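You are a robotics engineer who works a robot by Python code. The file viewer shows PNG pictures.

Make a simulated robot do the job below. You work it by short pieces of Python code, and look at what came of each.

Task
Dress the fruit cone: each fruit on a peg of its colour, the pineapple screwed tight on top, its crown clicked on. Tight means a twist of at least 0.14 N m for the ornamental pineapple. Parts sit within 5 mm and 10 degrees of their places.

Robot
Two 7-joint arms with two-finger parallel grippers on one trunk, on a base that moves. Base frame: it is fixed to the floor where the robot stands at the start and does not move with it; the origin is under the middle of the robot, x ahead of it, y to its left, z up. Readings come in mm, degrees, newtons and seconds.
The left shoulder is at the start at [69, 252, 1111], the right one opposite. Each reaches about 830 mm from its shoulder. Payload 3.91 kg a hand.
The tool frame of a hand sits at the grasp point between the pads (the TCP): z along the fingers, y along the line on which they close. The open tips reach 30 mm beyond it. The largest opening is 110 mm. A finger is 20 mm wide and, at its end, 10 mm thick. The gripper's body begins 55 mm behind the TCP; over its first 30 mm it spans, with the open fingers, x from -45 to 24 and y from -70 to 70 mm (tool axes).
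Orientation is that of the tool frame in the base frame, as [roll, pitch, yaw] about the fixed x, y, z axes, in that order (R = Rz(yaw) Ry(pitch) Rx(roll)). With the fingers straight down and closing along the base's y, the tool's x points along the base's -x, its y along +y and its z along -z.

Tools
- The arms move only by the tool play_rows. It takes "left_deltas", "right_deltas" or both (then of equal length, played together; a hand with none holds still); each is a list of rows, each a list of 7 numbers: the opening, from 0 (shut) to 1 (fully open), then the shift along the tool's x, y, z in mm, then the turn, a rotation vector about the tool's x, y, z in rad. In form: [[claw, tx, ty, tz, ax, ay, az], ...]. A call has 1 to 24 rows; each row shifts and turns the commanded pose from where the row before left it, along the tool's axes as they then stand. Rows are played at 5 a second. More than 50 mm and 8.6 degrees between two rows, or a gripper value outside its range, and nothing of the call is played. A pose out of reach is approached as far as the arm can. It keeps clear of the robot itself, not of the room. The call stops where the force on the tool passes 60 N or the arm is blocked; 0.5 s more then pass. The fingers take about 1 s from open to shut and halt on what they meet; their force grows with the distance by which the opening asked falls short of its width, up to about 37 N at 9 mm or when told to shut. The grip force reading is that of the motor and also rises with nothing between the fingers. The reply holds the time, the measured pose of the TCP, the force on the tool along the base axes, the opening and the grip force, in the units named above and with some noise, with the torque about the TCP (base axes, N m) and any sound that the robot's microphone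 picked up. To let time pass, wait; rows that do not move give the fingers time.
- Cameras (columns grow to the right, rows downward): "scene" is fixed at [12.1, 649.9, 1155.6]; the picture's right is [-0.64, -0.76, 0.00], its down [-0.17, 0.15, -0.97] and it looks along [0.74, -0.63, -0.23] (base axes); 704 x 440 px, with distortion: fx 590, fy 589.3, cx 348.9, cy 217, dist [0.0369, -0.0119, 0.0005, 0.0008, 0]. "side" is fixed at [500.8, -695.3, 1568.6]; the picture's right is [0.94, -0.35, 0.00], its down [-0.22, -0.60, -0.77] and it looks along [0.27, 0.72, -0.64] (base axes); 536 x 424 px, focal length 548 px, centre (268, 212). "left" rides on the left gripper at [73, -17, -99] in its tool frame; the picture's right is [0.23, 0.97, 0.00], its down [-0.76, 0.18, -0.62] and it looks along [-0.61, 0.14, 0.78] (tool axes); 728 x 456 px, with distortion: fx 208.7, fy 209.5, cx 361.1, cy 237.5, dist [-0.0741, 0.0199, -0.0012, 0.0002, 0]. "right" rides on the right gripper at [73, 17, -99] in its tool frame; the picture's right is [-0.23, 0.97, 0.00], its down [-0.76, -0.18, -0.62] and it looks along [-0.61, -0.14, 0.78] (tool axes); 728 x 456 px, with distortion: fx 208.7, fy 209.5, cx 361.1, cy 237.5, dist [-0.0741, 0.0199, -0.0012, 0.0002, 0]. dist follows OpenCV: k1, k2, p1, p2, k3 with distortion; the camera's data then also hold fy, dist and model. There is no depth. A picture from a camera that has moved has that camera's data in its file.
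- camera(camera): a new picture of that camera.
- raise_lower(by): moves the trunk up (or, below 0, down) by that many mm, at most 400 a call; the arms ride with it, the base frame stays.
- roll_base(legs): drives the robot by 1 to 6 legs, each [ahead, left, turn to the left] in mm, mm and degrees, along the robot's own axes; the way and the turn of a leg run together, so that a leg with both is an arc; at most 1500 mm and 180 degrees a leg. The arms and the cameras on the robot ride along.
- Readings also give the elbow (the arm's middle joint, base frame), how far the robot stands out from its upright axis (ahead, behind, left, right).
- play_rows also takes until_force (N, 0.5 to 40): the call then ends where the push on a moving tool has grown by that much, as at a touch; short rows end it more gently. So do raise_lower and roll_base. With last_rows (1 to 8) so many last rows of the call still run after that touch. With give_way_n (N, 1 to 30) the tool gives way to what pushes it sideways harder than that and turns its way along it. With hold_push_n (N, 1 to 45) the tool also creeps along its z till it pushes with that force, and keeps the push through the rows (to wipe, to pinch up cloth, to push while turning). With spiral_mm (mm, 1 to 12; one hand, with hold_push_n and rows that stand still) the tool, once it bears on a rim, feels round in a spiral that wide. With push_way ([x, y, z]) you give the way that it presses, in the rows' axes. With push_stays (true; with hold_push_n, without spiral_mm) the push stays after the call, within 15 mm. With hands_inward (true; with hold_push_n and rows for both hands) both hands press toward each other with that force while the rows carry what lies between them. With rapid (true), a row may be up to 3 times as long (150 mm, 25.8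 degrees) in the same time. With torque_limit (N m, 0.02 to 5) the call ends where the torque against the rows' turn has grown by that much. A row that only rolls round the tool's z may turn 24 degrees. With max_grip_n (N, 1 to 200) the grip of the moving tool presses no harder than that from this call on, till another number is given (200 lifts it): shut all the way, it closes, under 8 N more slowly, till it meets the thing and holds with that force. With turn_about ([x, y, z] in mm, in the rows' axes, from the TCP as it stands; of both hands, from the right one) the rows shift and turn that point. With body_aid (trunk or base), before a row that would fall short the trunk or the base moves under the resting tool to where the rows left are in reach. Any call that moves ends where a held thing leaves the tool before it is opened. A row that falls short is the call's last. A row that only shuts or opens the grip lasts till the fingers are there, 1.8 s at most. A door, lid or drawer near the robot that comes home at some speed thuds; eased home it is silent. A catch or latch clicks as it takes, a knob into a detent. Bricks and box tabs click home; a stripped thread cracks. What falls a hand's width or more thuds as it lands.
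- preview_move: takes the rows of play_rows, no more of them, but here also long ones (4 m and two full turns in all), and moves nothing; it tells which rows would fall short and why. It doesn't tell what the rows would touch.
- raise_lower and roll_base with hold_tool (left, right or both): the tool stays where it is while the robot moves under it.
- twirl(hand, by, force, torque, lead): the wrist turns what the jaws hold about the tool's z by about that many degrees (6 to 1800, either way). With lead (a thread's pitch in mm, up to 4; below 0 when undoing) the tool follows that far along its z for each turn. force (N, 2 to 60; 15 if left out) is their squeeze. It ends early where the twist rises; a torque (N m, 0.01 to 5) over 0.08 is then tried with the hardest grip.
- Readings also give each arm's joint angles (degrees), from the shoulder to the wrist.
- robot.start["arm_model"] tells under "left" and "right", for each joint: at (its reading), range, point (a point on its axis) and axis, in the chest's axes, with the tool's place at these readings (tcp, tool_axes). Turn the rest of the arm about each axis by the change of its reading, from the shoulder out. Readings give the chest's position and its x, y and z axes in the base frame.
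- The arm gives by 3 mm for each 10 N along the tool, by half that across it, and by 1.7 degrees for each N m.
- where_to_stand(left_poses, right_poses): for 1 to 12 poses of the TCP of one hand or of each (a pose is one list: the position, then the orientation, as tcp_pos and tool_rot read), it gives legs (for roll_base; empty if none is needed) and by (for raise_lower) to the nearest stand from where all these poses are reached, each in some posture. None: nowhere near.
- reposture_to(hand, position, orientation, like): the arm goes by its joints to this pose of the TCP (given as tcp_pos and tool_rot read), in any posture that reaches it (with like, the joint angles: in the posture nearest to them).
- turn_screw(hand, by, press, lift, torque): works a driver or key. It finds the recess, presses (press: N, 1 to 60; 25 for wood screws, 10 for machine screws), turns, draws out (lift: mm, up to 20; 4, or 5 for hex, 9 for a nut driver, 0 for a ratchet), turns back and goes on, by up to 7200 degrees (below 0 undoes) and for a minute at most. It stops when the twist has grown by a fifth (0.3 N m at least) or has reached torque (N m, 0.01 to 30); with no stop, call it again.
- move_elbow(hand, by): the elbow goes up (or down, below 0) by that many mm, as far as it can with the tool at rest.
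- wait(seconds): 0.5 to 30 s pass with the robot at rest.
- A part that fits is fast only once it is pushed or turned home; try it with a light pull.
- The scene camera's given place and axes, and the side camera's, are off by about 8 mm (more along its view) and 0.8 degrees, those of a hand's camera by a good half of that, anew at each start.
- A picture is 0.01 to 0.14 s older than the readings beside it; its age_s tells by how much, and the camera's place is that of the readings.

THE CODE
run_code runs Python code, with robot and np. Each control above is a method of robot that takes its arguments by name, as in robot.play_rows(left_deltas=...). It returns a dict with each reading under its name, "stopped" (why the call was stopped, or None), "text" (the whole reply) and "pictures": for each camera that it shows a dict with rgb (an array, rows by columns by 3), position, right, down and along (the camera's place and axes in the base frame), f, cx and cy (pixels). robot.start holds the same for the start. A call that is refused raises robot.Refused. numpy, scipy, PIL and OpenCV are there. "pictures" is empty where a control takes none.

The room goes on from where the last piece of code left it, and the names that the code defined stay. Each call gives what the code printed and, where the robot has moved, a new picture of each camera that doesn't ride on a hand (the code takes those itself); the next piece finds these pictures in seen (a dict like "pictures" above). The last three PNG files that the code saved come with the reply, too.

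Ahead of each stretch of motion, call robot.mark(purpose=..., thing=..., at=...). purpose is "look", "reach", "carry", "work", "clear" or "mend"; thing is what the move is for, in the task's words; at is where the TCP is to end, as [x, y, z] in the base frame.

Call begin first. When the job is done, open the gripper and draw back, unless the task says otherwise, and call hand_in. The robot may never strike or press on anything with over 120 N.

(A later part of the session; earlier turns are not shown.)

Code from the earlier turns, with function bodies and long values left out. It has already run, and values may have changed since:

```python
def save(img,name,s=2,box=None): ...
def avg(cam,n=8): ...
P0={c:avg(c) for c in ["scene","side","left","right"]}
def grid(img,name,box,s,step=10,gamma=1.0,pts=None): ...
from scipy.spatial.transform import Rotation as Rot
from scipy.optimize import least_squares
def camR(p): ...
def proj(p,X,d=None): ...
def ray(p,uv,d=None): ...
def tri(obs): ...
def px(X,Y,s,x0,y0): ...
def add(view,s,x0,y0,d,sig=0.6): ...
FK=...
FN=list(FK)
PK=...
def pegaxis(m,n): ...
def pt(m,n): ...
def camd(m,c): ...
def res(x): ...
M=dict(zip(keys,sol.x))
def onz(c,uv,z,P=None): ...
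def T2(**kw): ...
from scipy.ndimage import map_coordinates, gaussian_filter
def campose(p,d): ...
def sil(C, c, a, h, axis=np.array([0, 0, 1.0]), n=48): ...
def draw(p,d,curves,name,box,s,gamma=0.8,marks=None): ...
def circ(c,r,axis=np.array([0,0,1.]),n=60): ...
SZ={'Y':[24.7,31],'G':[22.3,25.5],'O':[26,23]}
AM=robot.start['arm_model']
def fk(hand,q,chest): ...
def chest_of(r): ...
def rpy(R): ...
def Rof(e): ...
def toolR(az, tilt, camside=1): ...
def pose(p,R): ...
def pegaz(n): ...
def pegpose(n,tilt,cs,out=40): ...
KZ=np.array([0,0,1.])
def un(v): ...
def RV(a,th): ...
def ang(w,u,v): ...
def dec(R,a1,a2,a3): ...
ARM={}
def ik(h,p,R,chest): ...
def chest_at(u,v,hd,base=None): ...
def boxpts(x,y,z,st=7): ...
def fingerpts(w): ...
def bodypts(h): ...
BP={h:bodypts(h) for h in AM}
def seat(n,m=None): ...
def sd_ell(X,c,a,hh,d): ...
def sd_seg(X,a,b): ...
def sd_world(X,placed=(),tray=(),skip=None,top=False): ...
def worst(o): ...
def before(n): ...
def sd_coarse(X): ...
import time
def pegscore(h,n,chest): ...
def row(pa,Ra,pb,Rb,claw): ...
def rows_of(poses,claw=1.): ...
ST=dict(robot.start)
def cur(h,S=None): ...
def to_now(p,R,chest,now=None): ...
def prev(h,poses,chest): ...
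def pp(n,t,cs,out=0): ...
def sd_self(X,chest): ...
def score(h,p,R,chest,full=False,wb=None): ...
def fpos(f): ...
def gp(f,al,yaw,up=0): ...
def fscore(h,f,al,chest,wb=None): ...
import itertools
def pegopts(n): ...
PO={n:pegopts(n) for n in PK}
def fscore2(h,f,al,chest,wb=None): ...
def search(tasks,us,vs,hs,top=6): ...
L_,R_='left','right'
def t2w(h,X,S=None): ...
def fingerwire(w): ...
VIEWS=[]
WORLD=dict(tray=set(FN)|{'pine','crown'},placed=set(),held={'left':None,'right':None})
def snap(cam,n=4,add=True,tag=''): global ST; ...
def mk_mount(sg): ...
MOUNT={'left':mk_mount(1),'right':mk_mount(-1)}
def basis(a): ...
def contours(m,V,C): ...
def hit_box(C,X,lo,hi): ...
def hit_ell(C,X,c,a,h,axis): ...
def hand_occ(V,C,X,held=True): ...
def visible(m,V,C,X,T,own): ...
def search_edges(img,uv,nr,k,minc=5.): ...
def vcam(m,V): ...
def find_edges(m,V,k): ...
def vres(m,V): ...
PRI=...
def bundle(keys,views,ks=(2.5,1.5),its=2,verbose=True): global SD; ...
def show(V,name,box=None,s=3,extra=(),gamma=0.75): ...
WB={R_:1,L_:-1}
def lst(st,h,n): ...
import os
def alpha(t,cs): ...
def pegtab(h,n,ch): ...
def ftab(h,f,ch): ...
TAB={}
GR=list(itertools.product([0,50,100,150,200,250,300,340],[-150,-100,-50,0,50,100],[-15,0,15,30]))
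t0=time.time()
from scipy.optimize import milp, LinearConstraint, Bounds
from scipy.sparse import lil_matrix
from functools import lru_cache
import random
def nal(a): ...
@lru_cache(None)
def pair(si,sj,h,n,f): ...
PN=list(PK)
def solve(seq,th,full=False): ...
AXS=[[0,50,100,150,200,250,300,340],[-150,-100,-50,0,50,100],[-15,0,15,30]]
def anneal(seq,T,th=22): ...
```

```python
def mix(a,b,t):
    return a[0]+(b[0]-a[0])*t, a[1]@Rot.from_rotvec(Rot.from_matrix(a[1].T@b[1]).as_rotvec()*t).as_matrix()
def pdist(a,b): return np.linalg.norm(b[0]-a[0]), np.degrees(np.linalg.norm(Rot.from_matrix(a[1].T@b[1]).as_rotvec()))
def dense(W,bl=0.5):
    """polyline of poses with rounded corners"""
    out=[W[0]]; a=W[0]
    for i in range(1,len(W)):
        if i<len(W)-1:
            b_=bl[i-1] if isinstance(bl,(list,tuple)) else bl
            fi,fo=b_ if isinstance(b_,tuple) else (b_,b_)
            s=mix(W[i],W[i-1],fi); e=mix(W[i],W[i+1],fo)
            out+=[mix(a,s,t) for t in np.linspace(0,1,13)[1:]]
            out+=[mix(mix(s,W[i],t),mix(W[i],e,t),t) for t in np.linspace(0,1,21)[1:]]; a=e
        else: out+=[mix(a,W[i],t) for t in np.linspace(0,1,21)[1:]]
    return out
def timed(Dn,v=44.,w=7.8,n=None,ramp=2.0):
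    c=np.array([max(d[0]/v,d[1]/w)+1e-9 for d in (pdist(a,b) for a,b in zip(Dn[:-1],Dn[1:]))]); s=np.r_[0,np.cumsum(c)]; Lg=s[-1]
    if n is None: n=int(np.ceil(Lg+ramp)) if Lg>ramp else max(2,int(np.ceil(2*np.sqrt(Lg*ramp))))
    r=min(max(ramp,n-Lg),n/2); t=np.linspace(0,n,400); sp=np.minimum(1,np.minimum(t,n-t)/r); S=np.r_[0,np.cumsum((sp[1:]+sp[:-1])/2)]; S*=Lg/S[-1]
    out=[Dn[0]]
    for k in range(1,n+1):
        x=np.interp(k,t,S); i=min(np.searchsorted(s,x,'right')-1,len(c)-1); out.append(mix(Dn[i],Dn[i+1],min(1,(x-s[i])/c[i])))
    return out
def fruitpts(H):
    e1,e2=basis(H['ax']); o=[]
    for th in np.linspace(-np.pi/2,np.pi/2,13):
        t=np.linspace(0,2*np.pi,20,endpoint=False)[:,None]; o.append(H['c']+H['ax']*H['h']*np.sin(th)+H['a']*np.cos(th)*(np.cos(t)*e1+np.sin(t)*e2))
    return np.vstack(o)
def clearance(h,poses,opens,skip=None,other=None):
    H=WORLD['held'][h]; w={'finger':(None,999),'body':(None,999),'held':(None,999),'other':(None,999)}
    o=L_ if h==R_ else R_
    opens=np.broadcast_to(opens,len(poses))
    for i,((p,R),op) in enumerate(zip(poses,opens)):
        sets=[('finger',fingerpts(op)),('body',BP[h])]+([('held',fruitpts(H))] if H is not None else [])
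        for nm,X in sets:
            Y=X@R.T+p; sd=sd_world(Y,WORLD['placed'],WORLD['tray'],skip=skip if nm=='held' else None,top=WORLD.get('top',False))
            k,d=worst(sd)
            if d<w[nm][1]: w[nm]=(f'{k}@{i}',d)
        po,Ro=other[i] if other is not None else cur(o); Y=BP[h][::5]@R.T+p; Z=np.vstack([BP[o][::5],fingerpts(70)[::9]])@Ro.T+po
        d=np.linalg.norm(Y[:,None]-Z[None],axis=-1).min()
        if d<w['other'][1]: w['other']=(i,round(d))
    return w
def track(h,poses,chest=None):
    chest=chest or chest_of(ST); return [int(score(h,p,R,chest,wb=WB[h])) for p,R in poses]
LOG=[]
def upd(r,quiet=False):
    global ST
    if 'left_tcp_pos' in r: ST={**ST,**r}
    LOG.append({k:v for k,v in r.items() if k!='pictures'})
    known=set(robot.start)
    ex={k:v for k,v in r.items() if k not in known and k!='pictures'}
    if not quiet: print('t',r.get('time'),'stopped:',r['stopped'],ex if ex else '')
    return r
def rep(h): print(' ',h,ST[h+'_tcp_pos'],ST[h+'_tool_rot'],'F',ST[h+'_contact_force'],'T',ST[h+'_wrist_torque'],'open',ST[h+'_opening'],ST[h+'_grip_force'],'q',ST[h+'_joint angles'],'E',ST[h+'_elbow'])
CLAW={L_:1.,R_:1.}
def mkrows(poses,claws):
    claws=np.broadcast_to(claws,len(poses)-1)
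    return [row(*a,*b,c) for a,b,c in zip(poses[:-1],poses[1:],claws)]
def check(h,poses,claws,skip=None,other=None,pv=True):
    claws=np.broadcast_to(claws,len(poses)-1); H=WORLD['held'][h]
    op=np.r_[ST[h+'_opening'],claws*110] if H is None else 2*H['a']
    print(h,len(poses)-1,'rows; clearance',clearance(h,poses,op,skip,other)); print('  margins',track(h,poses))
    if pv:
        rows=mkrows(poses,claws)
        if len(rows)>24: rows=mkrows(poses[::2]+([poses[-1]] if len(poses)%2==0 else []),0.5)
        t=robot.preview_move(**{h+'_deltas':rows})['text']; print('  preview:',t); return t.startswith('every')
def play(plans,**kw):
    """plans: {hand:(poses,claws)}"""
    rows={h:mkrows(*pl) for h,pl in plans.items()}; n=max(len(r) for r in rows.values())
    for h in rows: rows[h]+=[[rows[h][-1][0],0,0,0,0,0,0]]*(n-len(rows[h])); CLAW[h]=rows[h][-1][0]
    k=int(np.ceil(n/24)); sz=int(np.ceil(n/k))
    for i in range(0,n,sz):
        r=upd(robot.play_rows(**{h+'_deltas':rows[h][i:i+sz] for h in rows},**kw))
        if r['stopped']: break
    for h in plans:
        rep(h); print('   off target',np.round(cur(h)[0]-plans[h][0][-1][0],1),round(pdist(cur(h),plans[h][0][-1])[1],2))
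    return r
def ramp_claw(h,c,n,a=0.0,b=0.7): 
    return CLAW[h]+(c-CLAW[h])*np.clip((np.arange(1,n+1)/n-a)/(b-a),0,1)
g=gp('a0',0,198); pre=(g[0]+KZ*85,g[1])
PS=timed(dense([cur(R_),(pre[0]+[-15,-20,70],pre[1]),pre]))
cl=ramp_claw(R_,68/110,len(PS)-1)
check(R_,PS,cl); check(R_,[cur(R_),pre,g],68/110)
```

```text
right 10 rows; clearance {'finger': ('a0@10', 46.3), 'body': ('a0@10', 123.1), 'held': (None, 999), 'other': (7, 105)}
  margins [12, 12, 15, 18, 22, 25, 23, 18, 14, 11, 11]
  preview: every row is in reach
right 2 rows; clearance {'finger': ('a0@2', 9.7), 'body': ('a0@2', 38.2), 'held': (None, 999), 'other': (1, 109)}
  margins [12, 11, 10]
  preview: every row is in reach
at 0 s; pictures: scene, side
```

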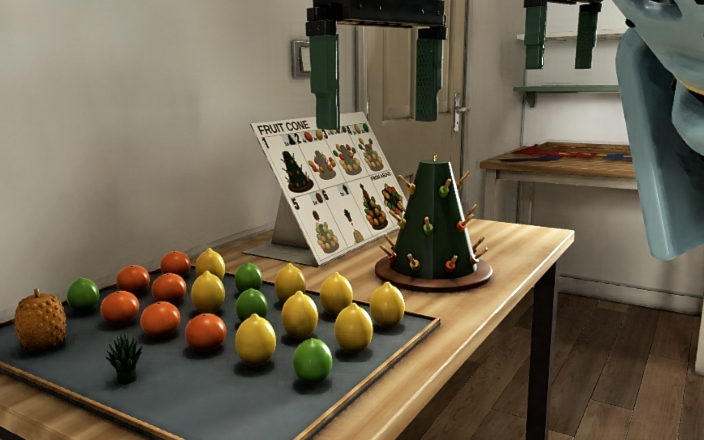

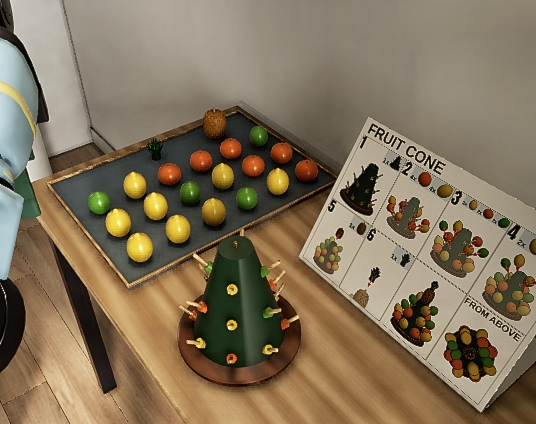

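```python
robot.mark(purpose='reach',thing='lemon',at=[float(v) for v in g[0]])
play({R_:(PS,cl)})
V=snap(R_,tag='pre a0'); print(V['tool'][R_][0],rpy(V['tool'][R_][1]), ST['chest position'])
show(V,'a.png',None,2);
```

```text
t 2.4 stopped: None {"right joints allow a turn about the tool's z of": [280.0, -30.0]}
  right [550.5, 107.0, 935.1] [179.6, 0.1, -162.0] F [-0.9, 0.4, -0.2] T [-0.01, -0.01, -0.02] open 68.0 0.1 q [122.3, -11.6, -93.4, 52.4, -84.6, 88.6, -134.2] E [386.6, -153.1, 1134.0]
   off target [-0.8  0.1 -0.4] 0.41
[550.23 108.31 936.09] [ 179.68   -0.05 -161.98] [51.3, 1.3, 1122.8]
at 2 s; pictures: scene, side, a.png
```

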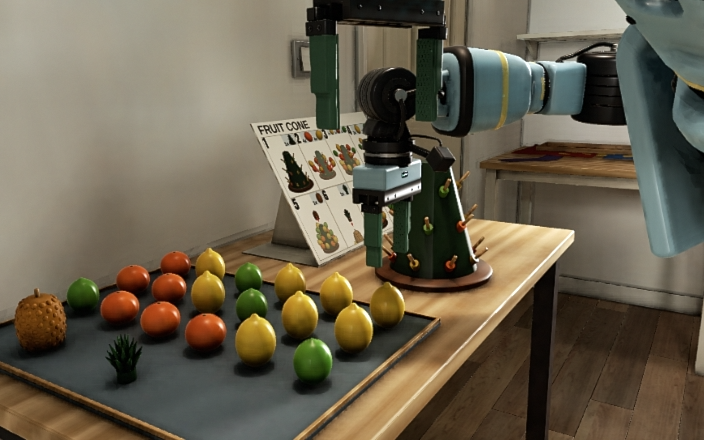

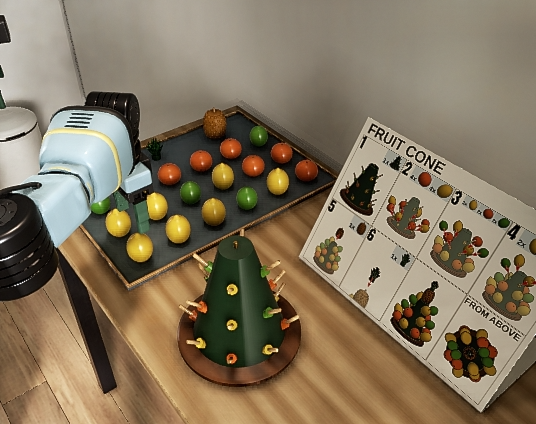

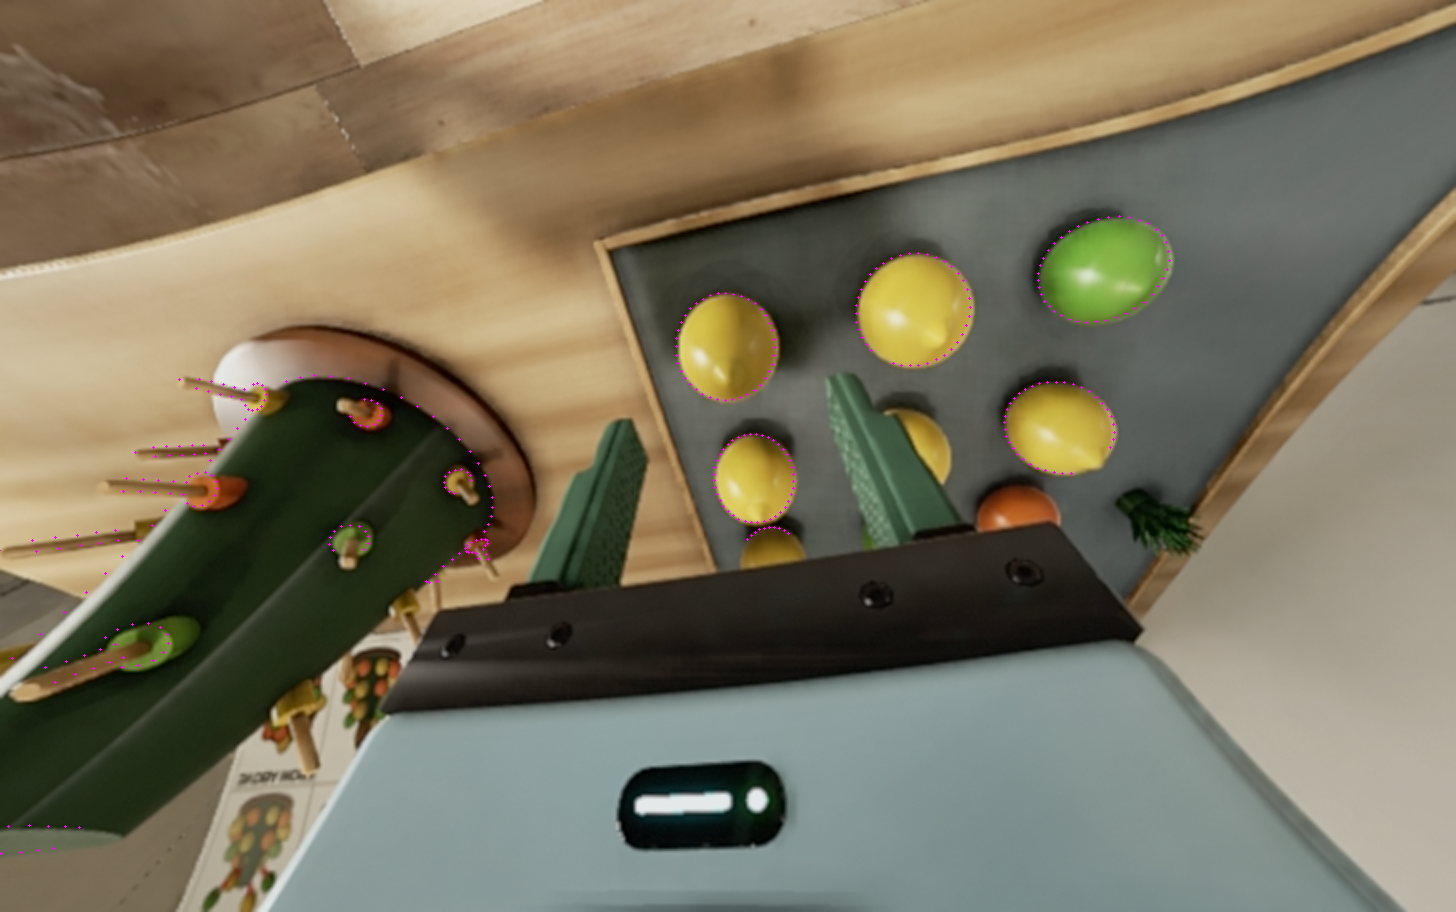

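```python
print(seen.keys(), seen['scene']['age_s'], V['p']['age_s'])
for i in range(3):
    r=robot.camera(camera='right'); print(r['text'],r['taken'],r['pictures']['right']['position'])
def vcam(m,V):
    d=camd(m,V['cam']); k=V.get('id')
    return d+camd(m,k) if k else d
def free_view(V):
    V['id']=k=f'v{VIEWS.index(V):03d}_'
    for i in range(6): M[f'{k}{i}']=0.; PRI[f'{k}{i}']=(0,0.4 if i<3 else 0.08)
def vkeys(V): return [f"{V['id']}{i}" for i in range(6)] if V.get('id') else []
VIEWS_index=lambda V:[i for i,W in enumerate(VIEWS) if W is V][0]
def free_view(V):
    V['id']=k=f'v{VIEWS_index(V):03d}_'
    for i in range(6): M[f'{k}{i}']=0.; PRI[f'{k}{i}']=(0,0.4 if i<3 else 0.08)
GK=[k for k in M if k[0]!='v']
def bundle(keys,views,ks=(2.5,1.5),its=2,verbose=True):
    global SD
    keys=list(keys)+[k for V in views for k in vkeys(V)]
    for k in ks:
        for V in views: find_edges(M,V,k)
        for it in range(its):
            A=np.zeros((len(keys),)*2); b=np.zeros(len(keys))
            for V in views:
                r0=vres(M,V); J=np.zeros((len(r0),len(keys)))
                if len(r0)==0: continue
                owners=set(V['E']['own']) if V['E'] is not None else set()
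                for j,key in enumerate(keys):
                    if key[:-1] in P0 and key[:-1]!=V['cam']: continue
                    if key[0]=='v' and key[:-1]!=V.get('id'): continue
                    if key[:2] in FK and key[:2] not in owners and not V.get('pts'): continue
                    m=dict(M); m[key]+=0.01; J[:,j]=(vres(m,V)-r0)/0.01
                w=1/(1+(r0/1.0)**2); A+=J.T@(J*w[:,None]); b+=J.T@(w*r0); V['rms']=np.median(np.abs(r0))*1.48*0.8
            for j,key in enumerate(keys):
                mu,sg=PRI.get(key,(M[key],30.)); A[j,j]+=1/sg**2; b[j]+=(M[key]-mu)/sg**2
            dx=-np.linalg.solve(A,b)
            for j,key in enumerate(keys): M[key]+=dx[j]
    SD=dict(zip(keys,np.sqrt(np.diag(np.linalg.inv(A)))))
    for k in 'YGO': SZ[k]=[M['a'+k],M['h'+k]]
    if verbose:
        print(' '.join(f'{k}={M[k]:.2f}({SD[k]:.2f})' for k in keys if k[:2] not in FK and k[0]!='v'))
        for V in views: print('  ',V['cam'],V['tag'],0 if V['E'] is None else len(V['E']['idx']),round(float(V.get('rms',0)),2),np.round([M[k] for k in vkeys(V)],2))
for W in VIEWS:
    if W['cam'] in AM: free_view(W)
bundle(GK,VIEWS,ks=(3,2,1.5))
print(pt(M,'a0'))
show(V,'a.png',(0,120,600,440),3);
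save(seen['scene']['rgb'],'b.png',4,(320,30,640,290))
```

```text
dict_keys(['scene', 'side']) 0.032 0.023
taken  [ 475.8  101.4 1035.5]
taken  [ 475.8  101.4 1035.5]
taken  [ 475.8  101.4 1035.5]
cx=673.17(1.09) cy=-126.60(0.58) phi=-117.29(0.13) zs=1013.55(1.48) el=44.60(0.35) L=27.50(0.24) rB=78.90(0.18) zB=838.73(1.50) rM=62.11(0.18) zM=899.85(1.44) rT=45.32(0.20) zT=960.95(1.38) zY=834.42(1.49) zG=830.07(1.50) zO=827.85(1.52) scene0=8.18(1.70) scene1=10.94(1.60) scene2=-10.08(1.29) scene3=-0.23(0.07) scene4=0.51(0.12) scene5=0.99(0.05) side0=0.98(1.93) side1=-0.72(1.29) side2=9.76(1.58) side3=-0.17(0.05) side4=0.70(0.10) side5=0.19(0.08) left0=-3.24(0.55) left1=0.83(0.72) left2=0.62(1.32) left3=-0.31(0.12) left4=0.27(0.12) left5=0.04(0.11) right0=-3.31(0.41) right1=-3.04(0.59) right2=-1.33(1.34) right3=-0.25(0.08) right4=0.04(0.09) right5=-0.30(0.10) aY=24.50(0.08) hY=31.05(0.21) aG=22.23(0.11) hG=26.56(0.30) aO=25.98(0.13) hO=23.36(0.26) rp=2.76(0.07) rc=7.68(0.07) zt=1002.61(1.35) rt=25.99(0.15) zb=813.64(1.54) rb=77.81(0.20) Le=27.61(0.32) tz=29.75(0.67) tx=9.49(0.22) ty=0.38(0.43)
   scene start 774 0.3 []
   side start 1008 0.24 []
   left start 329 0.24 [-0.08  0.02  0.01 -0.02  0.01  0.  ]
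   right start 475 0.29 [ 0.31  0.16 -0.06 -0.01  0.02 -0.02]
   right pre a0 384 0.23 [-0.39 -0.24  0.05 -0.01 -0.02  0.01]
[552.08 107.71 834.42]
at 2 s; pictures: a.png, b.png
```

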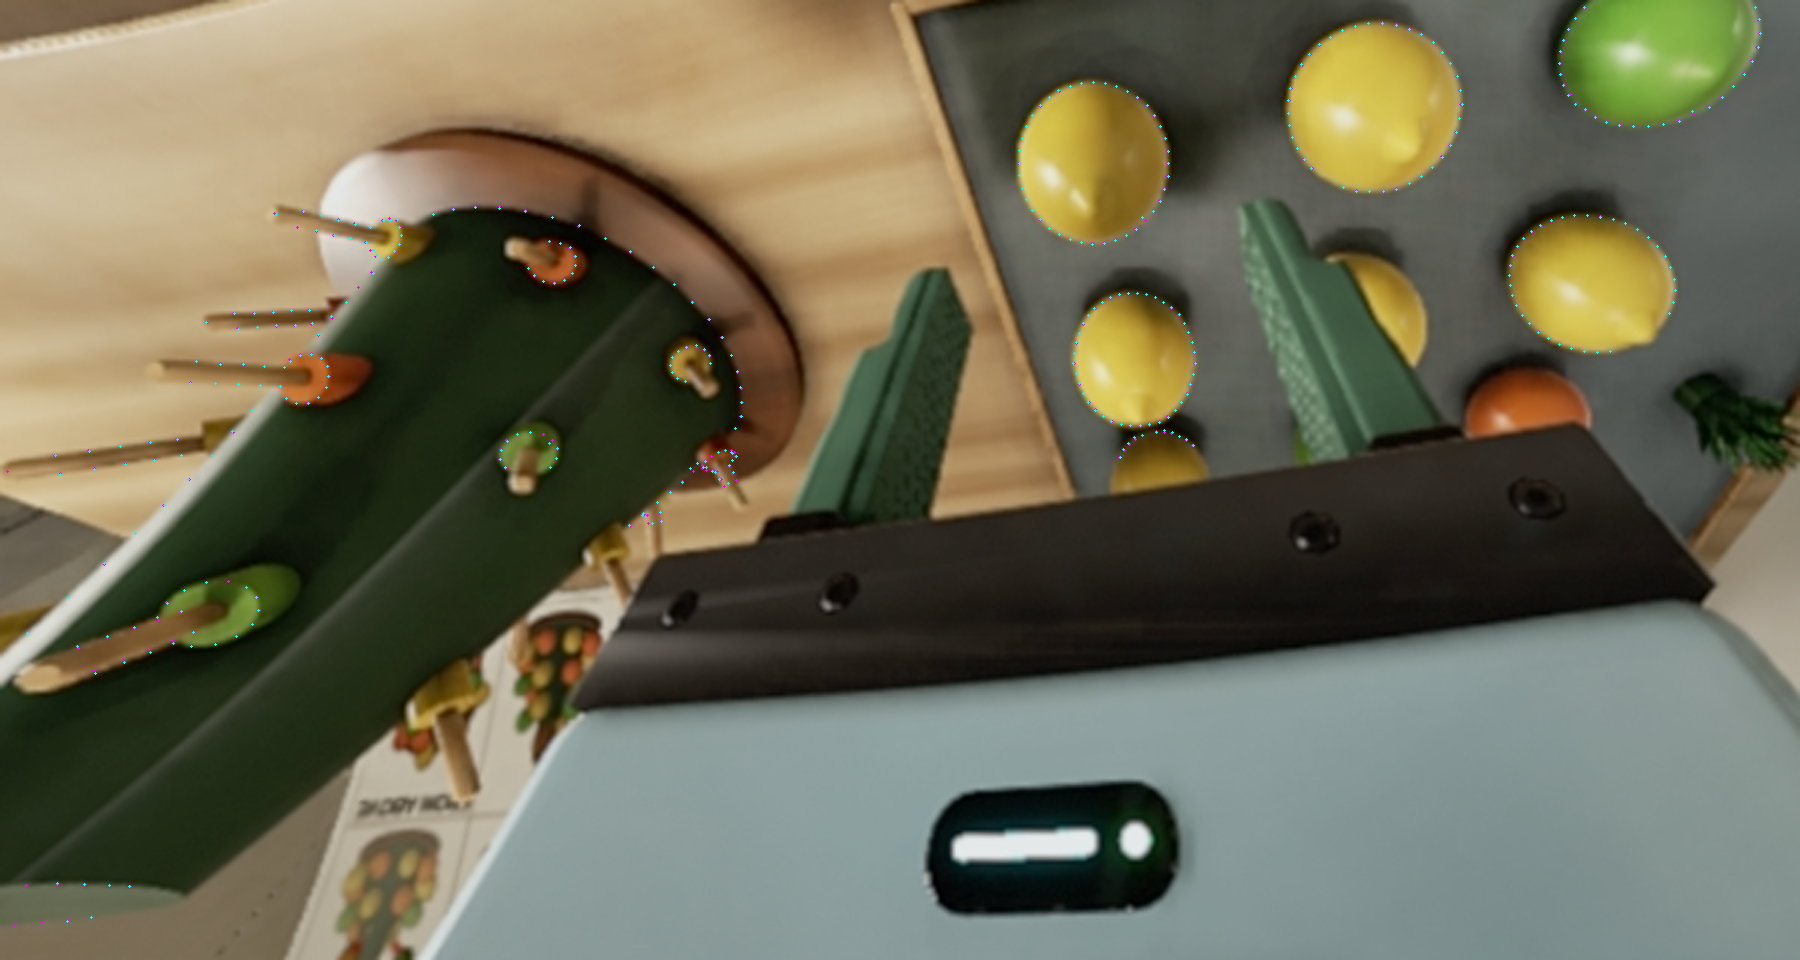

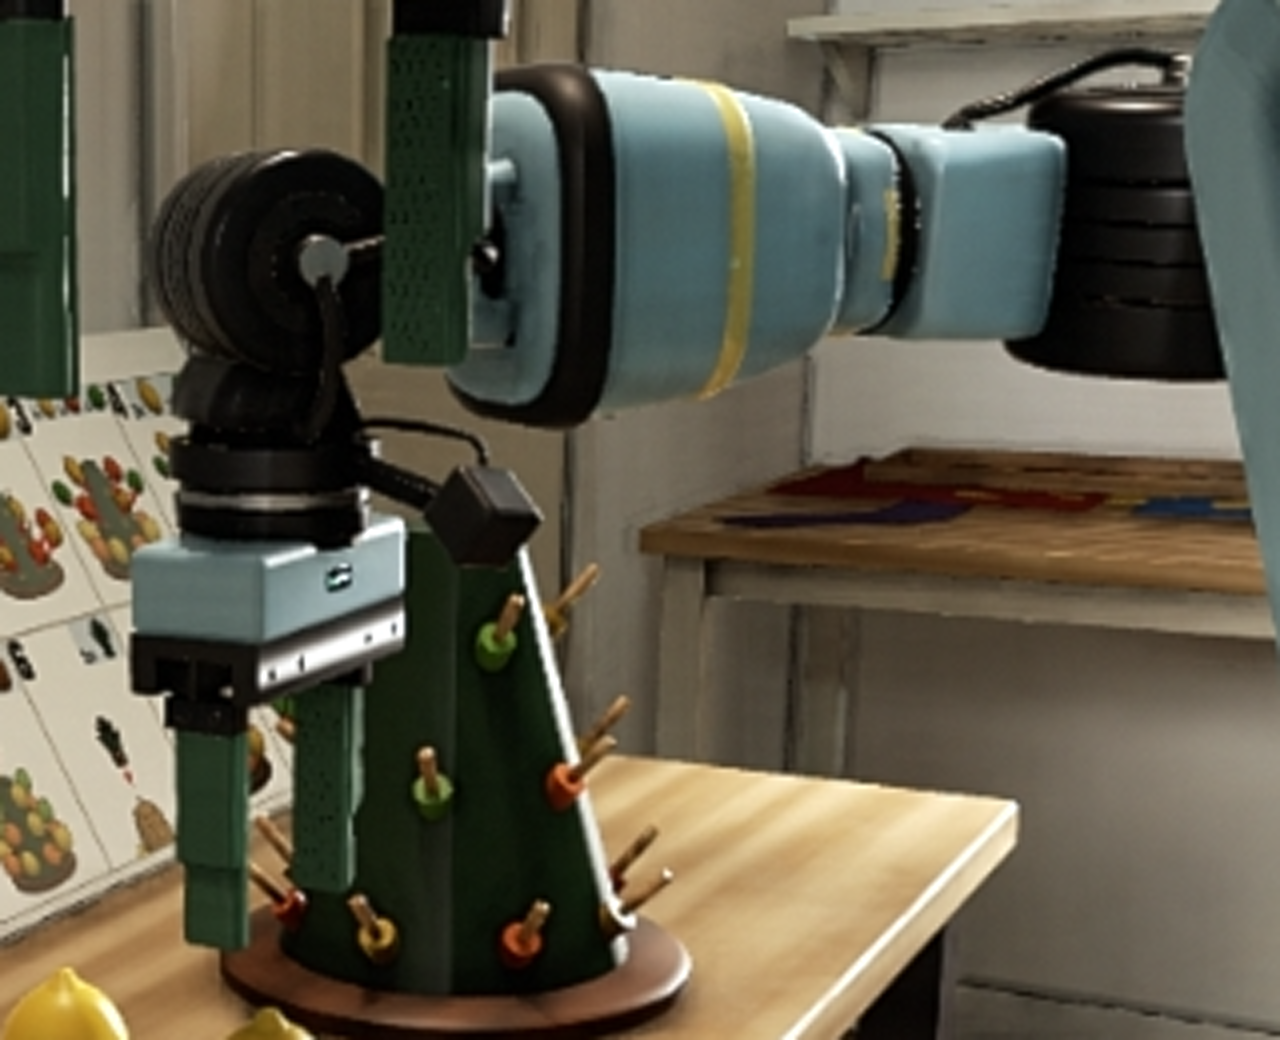

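```python
def sync(*hs):
    for h in hs:
        p=robot.camera(camera=h)['pictures'][h]; Rm,tm=MOUNT[h]; R=camR(p).T@Rm; t=p['position']-R@tm
        DIFF.append((h,R.T@(np.array(ST[h+'_tcp_pos'])-t)))
        ST[h+'_tcp_pos']=[round(float(v),2) for v in t]; ST[h+'_tool_rot']=[round(float(v),3) for v in rpy(R)]
DIFF=[]
def bodypts(h):
    cy=-17 if h=='left' else 17
    return np.vstack([boxpts((-45,24),(-70,70),(-85,-55)),boxpts((-45,30),(-70,70),(-100,-85),10),boxpts((58,102),(cy-22,cy+22),(-130,-84),8),boxpts((-40,40),(-40,40),(-150,-100),12),boxpts((-45,45),(-48,48),(-235,-150),15)])
BP={h:bodypts(h) for h in AM}
sync(R_)
g=gp('a0',0,198)
PS=timed(dense([cur(R_),g]),v=30)
play({R_:(PS,68/110)})
sync(R_); rep(R_)
V=snap(R_,tag='at a0'); free_view(V)
show(V,'a.png',(200,120,520,320),4);
p,R=cur(R_); print('fruit in tool',R.T@(pt(M,'a0')-p))
```

```text
t 3.8 stopped: None {"right joints allow a turn about the tool's z of": [300.0, -30.0]}
  right [552.3, 105.4, 850.8] [-179.8, -0.1, -162.0] F [-0.5, -0.6, 0.3] T [-0.03, 0.0, -0.01] open 68.0 0.0 q [114.4, -12.9, -98.0, 49.3, -88.9, 82.2, -135.6] E [385.9, -147.1, 1081.8]
   off target [ 0.2 -2.3  0.4] 0.22
  right [553.22, 105.8, 850.87] [-179.75, -0.125, -162.089] F [-0.5, -0.6, 0.3] T [-0.03, 0.0, -0.01] open 68.0 0.0 q [114.4, -12.9, -98.0, 49.3, -88.9, 82.2, -135.6] E [385.9, -147.1, 1081.8]
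fruit in tool [ 0.46  2.24 16.44]
at 4 s; pictures: scene, side, a.png
```

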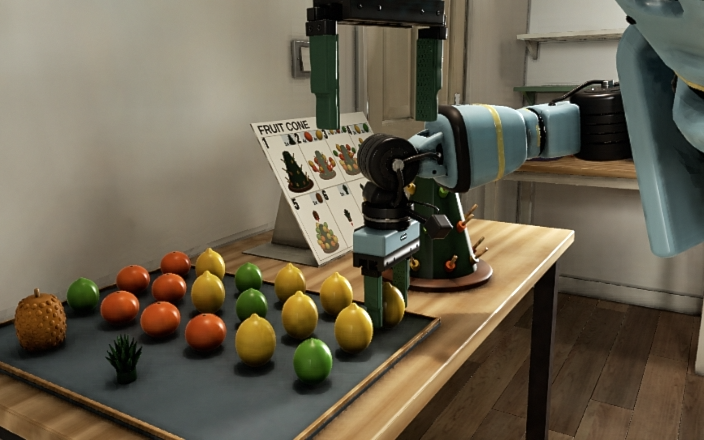

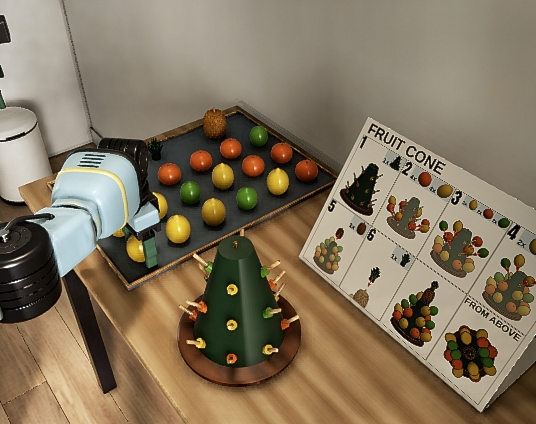

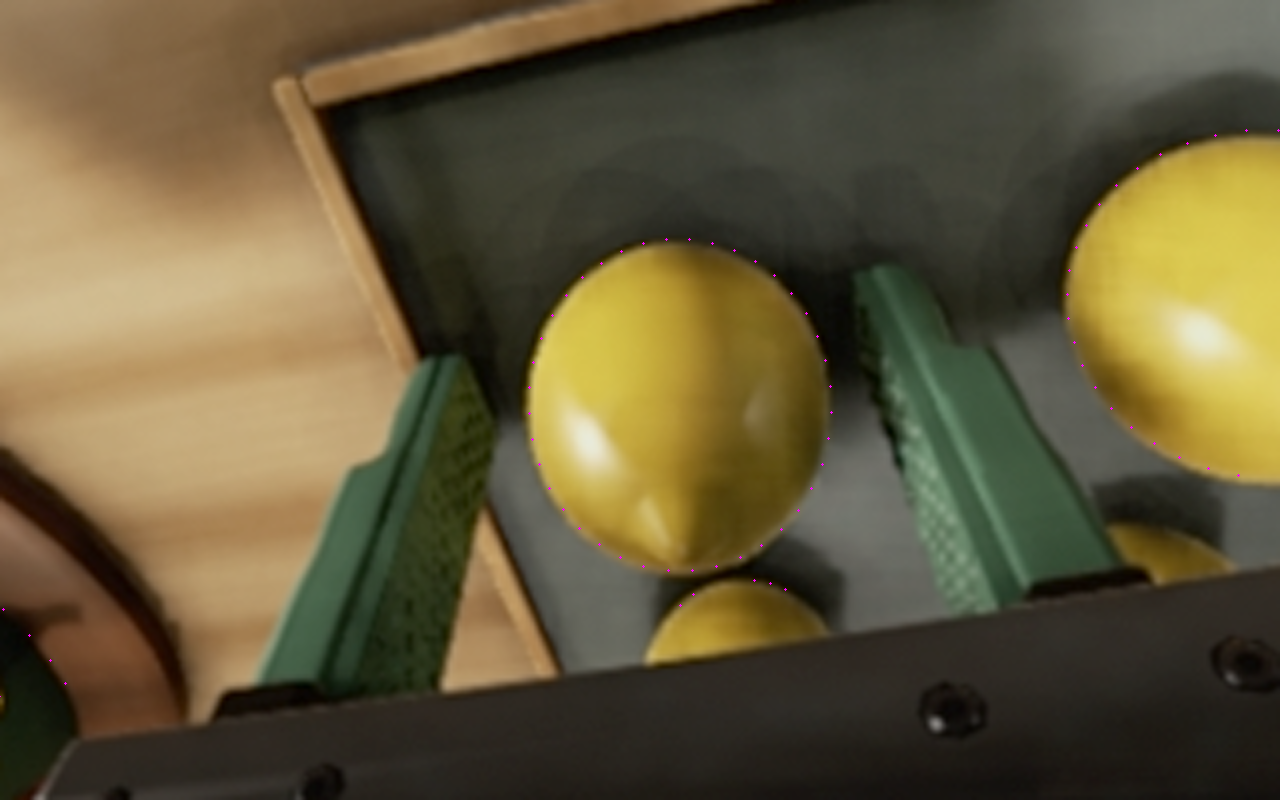

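```python
bundle(GK,VIEWS,ks=(2,1.5))
def apply_rows(P_,rows):
    p,R=P_
    for r in rows: p=p+R@np.array(r[1:4]); R=R@Rot.from_rotvec(r[4:7]).as_matrix()
    return p,R
CMD={L_:VIEWS[2]['tool'][L_],R_:VIEWS[3]['tool'][R_]}
s0=cur(R_,robot.start); pre=(np.array([551.25,106.94,935.51]),toolR(198,0,1))
CMD[R_]=apply_rows(CMD[R_],[row(*s0,*pre,1)]); print(CMD[R_][0],rpy(CMD[R_][1]))
CMD[R_]=apply_rows(CMD[R_],mkrows(PS,1)); print(CMD[R_][0],rpy(CMD[R_][1]),cur(R_)[0])
def play(plans,quiet=False,**kw):
    """plans: {hand:(poses,claws)}; poses[0] is the commanded pose at the start"""
    rows={h:mkrows(*pl) for h,pl in plans.items()}; n=max(len(r) for r in rows.values())
    for h in rows: rows[h]+=[[rows[h][-1][0],0,0,0,0,0,0]]*(n-len(rows[h])); CLAW[h]=rows[h][-1][0]
    k=int(np.ceil(n/24)); sz=int(np.ceil(n/k))
    for i in range(0,n,sz):
        r=robot.play_rows(**{h+'_deltas':rows[h][i:i+sz] for h in rows},**kw)
        r={k:v for k,v in r.items() if 'joints allow' not in k}; upd(r)
        for h in rows: CMD[h]=apply_rows(CMD[h],rows[h][i:i+sz])
        if r['stopped']: break
    for h in plans:
        sync(h)
        if r['stopped'] or 'hold_push_n' in kw or 'give_way_n' in kw: CMD[h]=cur(h)
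        if not quiet: rep(h); print('   off target',np.round(cur(h)[0]-plans[h][0][-1][0],1),round(pdist(cur(h),plans[h][0][-1])[1],2))
    return r
def vtool(V):
    """tool pose of a hand view after the fit's small pose correction"""
    h=V['cam']; p,R=V['tool'][h]; C0,R0=campose(V['p'],camd(M,h)); C1,R1=campose(V['p'],vcam(M,V)); Q=R1.T@R0
    return C1+Q@(p-C0),Q@R
p,R=vtool(V); e=R.T@(pt(M,'a0')-p); print('fruit in tool',e)
tg=(CMD[R_][0]+R@np.array([e[0],e[1],0]),CMD[R_][1])
r=play({R_:([CMD[R_],tg,tg],[58/110,0])}); print(r['text'][:300])
```

```text
cx=673.26(1.01) cy=-126.65(0.54) phi=-117.30(0.13) zs=1013.79(1.44) el=44.73(0.32) L=27.46(0.24) rB=78.97(0.15) zB=838.94(1.41) rM=62.15(0.16) zM=900.04(1.36) rT=45.38(0.19) zT=961.14(1.32) zY=834.48(1.39) zG=830.10(1.40) zO=827.90(1.42) scene0=7.93(1.66) scene1=10.77(1.54) scene2=-10.21(1.20) scene3=-0.23(0.06) scene4=0.52(0.12) scene5=0.98(0.05) side0=0.61(1.85) side1=-1.09(1.26) side2=9.45(1.49) side3=-0.18(0.05) side4=0.74(0.09) side5=0.19(0.08) left0=-3.22(0.55) left1=0.75(0.72) left2=0.59(1.31) left3=-0.35(0.12) left4=0.26(0.12) left5=0.05(0.11) right0=-3.30(0.37) right1=-3.24(0.57) right2=-1.44(1.33) right3=-0.27(0.07) right4=0.03(0.09) right5=-0.32(0.10) aY=24.47(0.07) hY=31.14(0.17) aG=22.19(0.10) hG=26.79(0.23) aO=25.99(0.12) hO=23.36(0.26) rp=2.81(0.06) rc=7.64(0.06) zt=1002.82(1.30) rt=26.02(0.15) zb=813.73(1.44) rb=77.80(0.18) Le=27.64(0.32) tz=29.74(0.67) tx=9.49(0.22) ty=0.39(0.43)
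   scene start 774 0.3 []
   side start 1005 0.24 []
   left start 328 0.24 [-0.08  0.02  0.01 -0.02  0.01  0.  ]
   right start 479 0.29 [ 0.33  0.25 -0.04 -0.02  0.02  0.  ]
   right pre a0 383 0.22 [-0.37  0.    0.16 -0.03 -0.04  0.02]
   right at a0 193 0.25 [-0.05 -0.33 -0.14  0.03  0.02 -0.04]
[551.64 106.94 935.83] [ 179.9     0.04 -162.03]
[553.71 106.08 850.17] [-179.79    0.09 -162.04] [553.22 105.8  850.87]
fruit in tool [-0.03  2.06 16.23]
t 4.9 stopped: None 
  right [552.76, 107.88, 851.0] [-179.687, -0.114, -161.952] F [0.2, 0.4, 0.1] T [0.04, -0.01, 0.04] open 47.8 37.3 q [114.4, -13.3, -97.9, 48.9, -88.9, 82.2, -135.6] E [381.4, -148.6, 1083.5]
   off target [-0.3 -0.2  0.8] 0.24
time: 4.9
left_tcp_pos: [379.9, 285.9, 1137.9]
left_tool_rot: [180.0, 0.1, -179.9]
left_contact_force: [-0.5, 0.3, 0.1]
left_wrist_torque: [0.0, 0.02, 0.01]
left_opening: 109.8
left_grip_force: 0.0
left_joint angles: [12.9, 129.9, 40.2, 118.3, 132.0, -86.7, 46.9]
left_elbow: [151.8, 498.3, 1324.6]
r
at 5 s; pictures: scene, side
```

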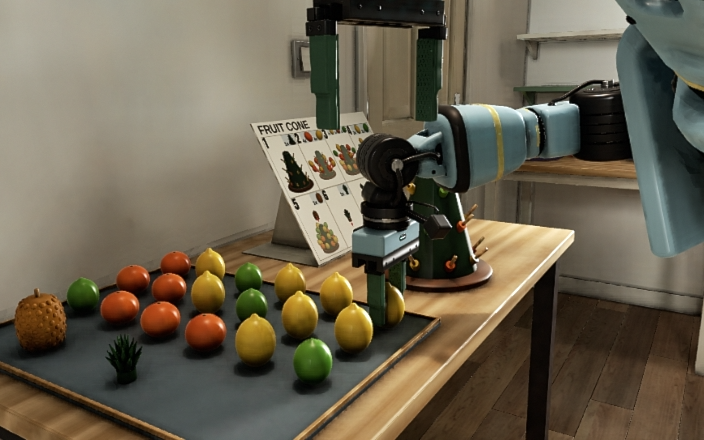

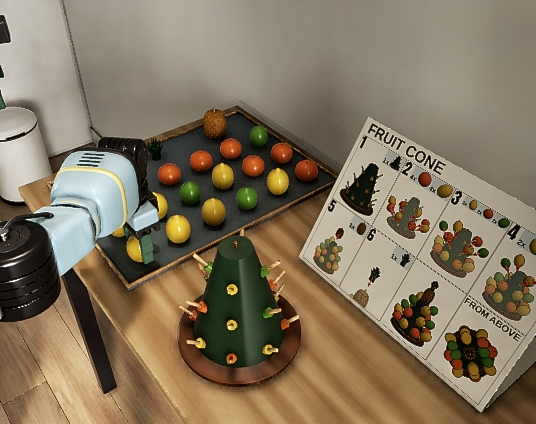

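```python
def take(h,f):
    p,R=cur(h); k=FK[f]
    WORLD['held'][h]=dict(f=f,c=R.T@(pt(M,f)-p),ax=R.T@KZ,a=SZ[k][0],h=SZ[k][1]); WORLD['tray'].discard(f)
def fit_held(V,sig=(1.5,1.5,0.7),name=None):
    h=V['cam']; H=WORLD['held'][h]; p,R=V['tool'][h]; d=camd(M,h); C,_=campose(V['p'],d)
    img=gaussian_filter(V['p']['rgb'].astype(np.float32),(0.5,0.5,0)); c0=H['c'].copy(); c=c0.copy(); w=V['open'][h]/2
    for k in(4,2,1.5):
        X,uz=sil(C,R@c+p,H['a'],H['h'],R@H['ax'],90); ct=R.T@(C-p); x=(X-p)@R
        occ=hit_box(ct,x,(-12,w-0.5,-56),(12,w+20,32))|hit_box(ct,x,(-12,-w-20,-56),(12,-w+0.5,32))|(np.abs(uz)>0.84)
        uv=proj(V['p'],X,d); tg=un(np.roll(uv,-1,0)-np.roll(uv,1,0)); nr=np.stack([tg[:,1],-tg[:,0]],1)
        idx=np.where(~occ)[0]; off,good=search_edges(img,uv[idx],nr[idx],k); idx=idx[good]; e=uv[idx]+nr[idx]*off[good,None]
        f=lambda c:np.r_[((proj(V['p'],sil(C,R@c+p,H['a'],H['h'],R@H['ax'],90)[0][idx],d)-e)*nr[idx]).sum(1)/0.8,(c-c0)/sig]
        s=least_squares(f,c,loss='cauchy'); c=s.x
    if name: draw(V['p'],d,[X],name,(270,140,470,300),5,0.8,e)
    print('held centre',c,'was',c0,'n',len(idx),'rms',round(float(np.median(np.abs(s.fun))*1.2),2)); return c
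take(R_,'a0')
V=snap(R_,add=False); c=fit_held(V,name='a.png')
def place_pose(h,n,t,cs,out=0.):
    """tool pose that puts the held fruit's axis on the peg, its centre `out` mm short of the seat"""
    H=WORLD['held'][h]; R=toolR(pegaz(n),t,cs); d=pegaxis(M,n)[1]; a=R@H['ax']; k=np.cross(a,d)
    R=Rot.from_rotvec(un(k+1e-12)*np.arctan2(np.linalg.norm(k),a@d)).as_matrix()@R
    return seat(n)+d*out-R@H['c'],R
def seat(n,m=None):
    c,d=pegaxis(m or M,n); return c+d*(SZ[PK[n]][1]-1.5)
tgt=place_pose(R_,'B7',45,1,40); d=pegaxis(M,'B7')[1]
P_=CMD[R_]
W=[P_,(P_[0]+KZ*75,P_[1]),mix((tgt[0]+d*45,tgt[1]),(P_[0]+KZ*75,P_[1]),0.12),tgt]
PS=timed(dense(W,[(0.6,0.5),(0.5,0.7)]),v=40)
check(R_,PS,0,skip='B7'); check(R_,[CMD[R_],tgt,place_pose(R_,'B7',45,1,0)],0,skip='B7')
```

```text
held centre [-0.28 -0.38 17.28] was [ 0.58  0.04 16.52] n 81 rms 0.34
right 11 rows; clearance {'finger': ('table@0', 17.0), 'body': ('b0@0', 40.1), 'held': ('table@0', -0.5), 'other': (3, 132)}
  margins [10, 10, 10, 18, 27, 36, 40, 30, 23, 18, 19, 20]
  preview: every row is in reach
right 2 rows; clearance {'finger': ('table@0', 17.0), 'body': ('b0@0', 40.1), 'held': ('table@0', -0.5), 'other': (0, 151)}
  margins [10, 20, 18]
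  preview: every row is in reach
at 5 s; pictures: scene, side, a.png
```

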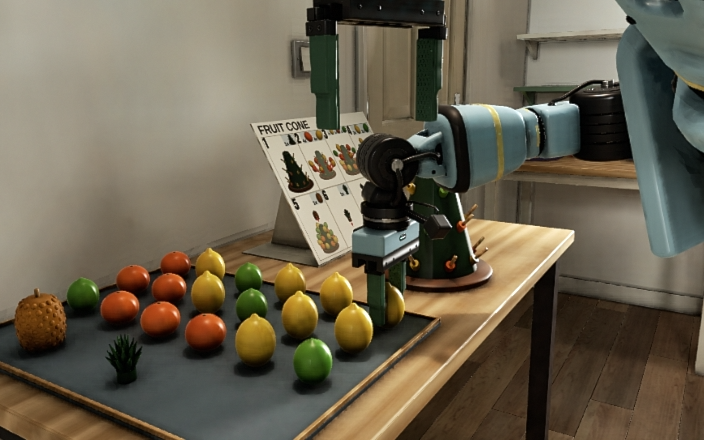

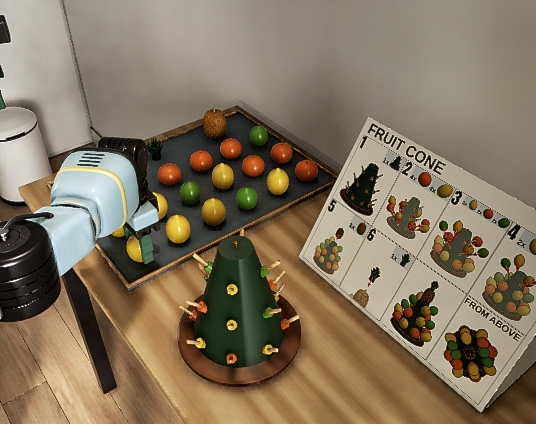

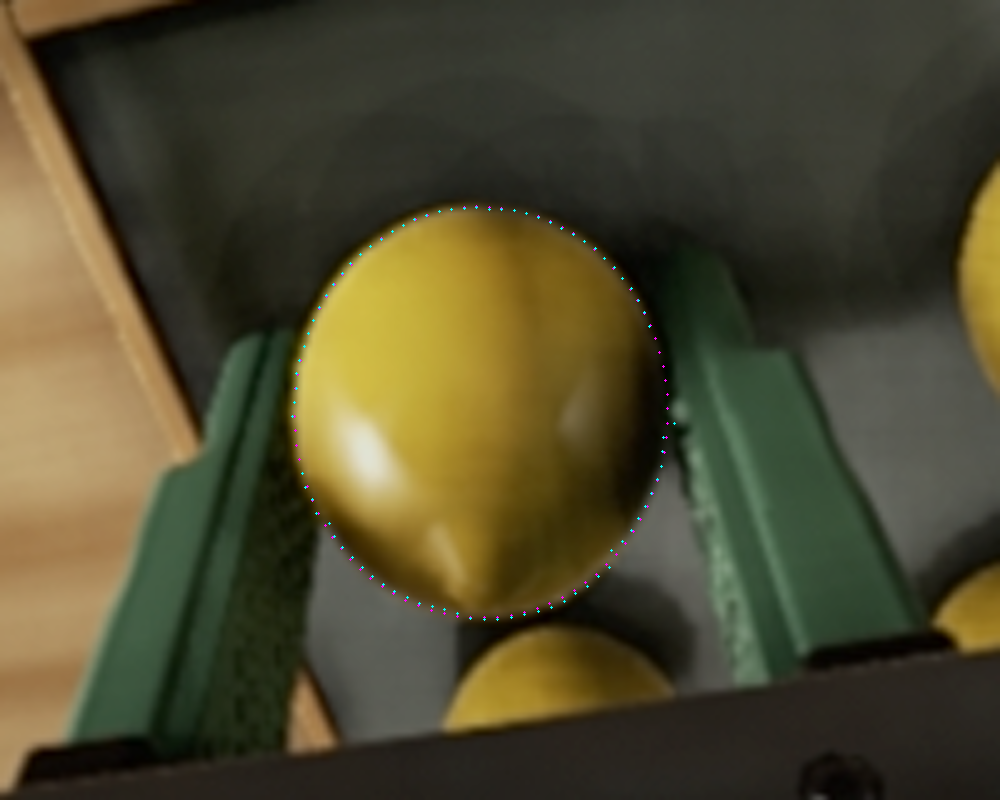

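```python
def clearance(h,poses,opens,skip=None,other=None):
    H=WORLD['held'][h]; w={'finger':{},'body':{},'held':{}}; oth=(None,999); o=L_ if h==R_ else R_
    opens=np.broadcast_to(opens,len(poses)); N=len(poses)
    for i2 in range(2*N-1):
        i=i2//2; p,R=poses[i] if i2%2==0 else mix(poses[i],poses[i+1],0.5); op=opens[i]
        for nm,X in [('finger',fingerpts(op)),('body',BP[h])]+([('held',fruitpts(H))] if H is not None else []):
            sd=sd_world(X@R.T+p,WORLD['placed'],WORLD['tray'],skip=skip if nm=='held' else None,top=WORLD.get('top',False))
            for k,v in sd.items():
                if v.min()<w[nm].get(k,(999,))[0]: w[nm][k]=(v.min(),i2/2)
        po,Ro=other[min(i,len(other)-1)] if other is not None else cur(o); Y=BP[h][::5]@R.T+p; Z=np.vstack([BP[o][::5],fingerpts(70)[::9]])@Ro.T+po
        d=np.linalg.norm(Y[:,None]-Z[None],axis=-1).min()
        if d<oth[1]: oth=(i,round(d))
    return ' | '.join(nm+': '+' '.join(f'{k}={v[0]:.0f}@{v[1]:g}' for k,v in sorted(d.items(),key=lambda kv:kv[1][0])[:3]) for nm,d in w.items() if d)+f' | other {oth}'
WORLD['held'][R_]['c']=np.array([0.3,-0.1,16.5])
tgt=place_pose(R_,'B7',45,1,45); d=pegaxis(M,'B7')[1]
W=[P_,(P_[0]+KZ*75,P_[1]),mix((tgt[0]+d*40,tgt[1]),(P_[0]+KZ*75,P_[1]),0.12),tgt]
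PS=timed(dense(W,[(0.6,0.5),(0.5,0.7)]),v=40)
if check(R_,PS,0,skip='B7'):
    robot.mark(purpose='carry',thing='lemon',at=[float(v) for v in place_pose(R_,'B7',45,1,0)[0]])
    play({R_:(PS,0)})
    V=snap(R_,tag='pre B7'); free_view(V); show(V,'a.png',(150,60,580,340),4); fit_held(V,name='b.png')
```

```text
right 11 rows; clearance finger: table=17@0 b0=26@0 M5=33@8 | body: b0=40@0 T3=42@6 a1=48@0 | held: table=-0@0 M5=31@8.5 a1=35@0 | other (3, 132)
  margins [10, 10, 10, 17, 27, 36, 40, 30, 23, 18, 18, 19]
  preview: every row is in reach
t 7.5 stopped: None 
  right [536.32, -169.71, 904.38] [-179.324, 44.952, -162.056] F [0.5, -0.5, 0.1] T [-0.02, 0.01, -0.03] open 47.8 37.1 q [122.6, 50.5, -107.1, 125.6, -141.8, 58.7, -104.1] E [303.7, -489.3, 1112.5]
   off target [-0.2  0.4  1.1] 0.33
held centre [ 0.04 -0.23 16.57] was [ 0.3 -0.1 16.5] n 83 rms 0.2
at 8 s; pictures: scene, side, a.png, b.png
```

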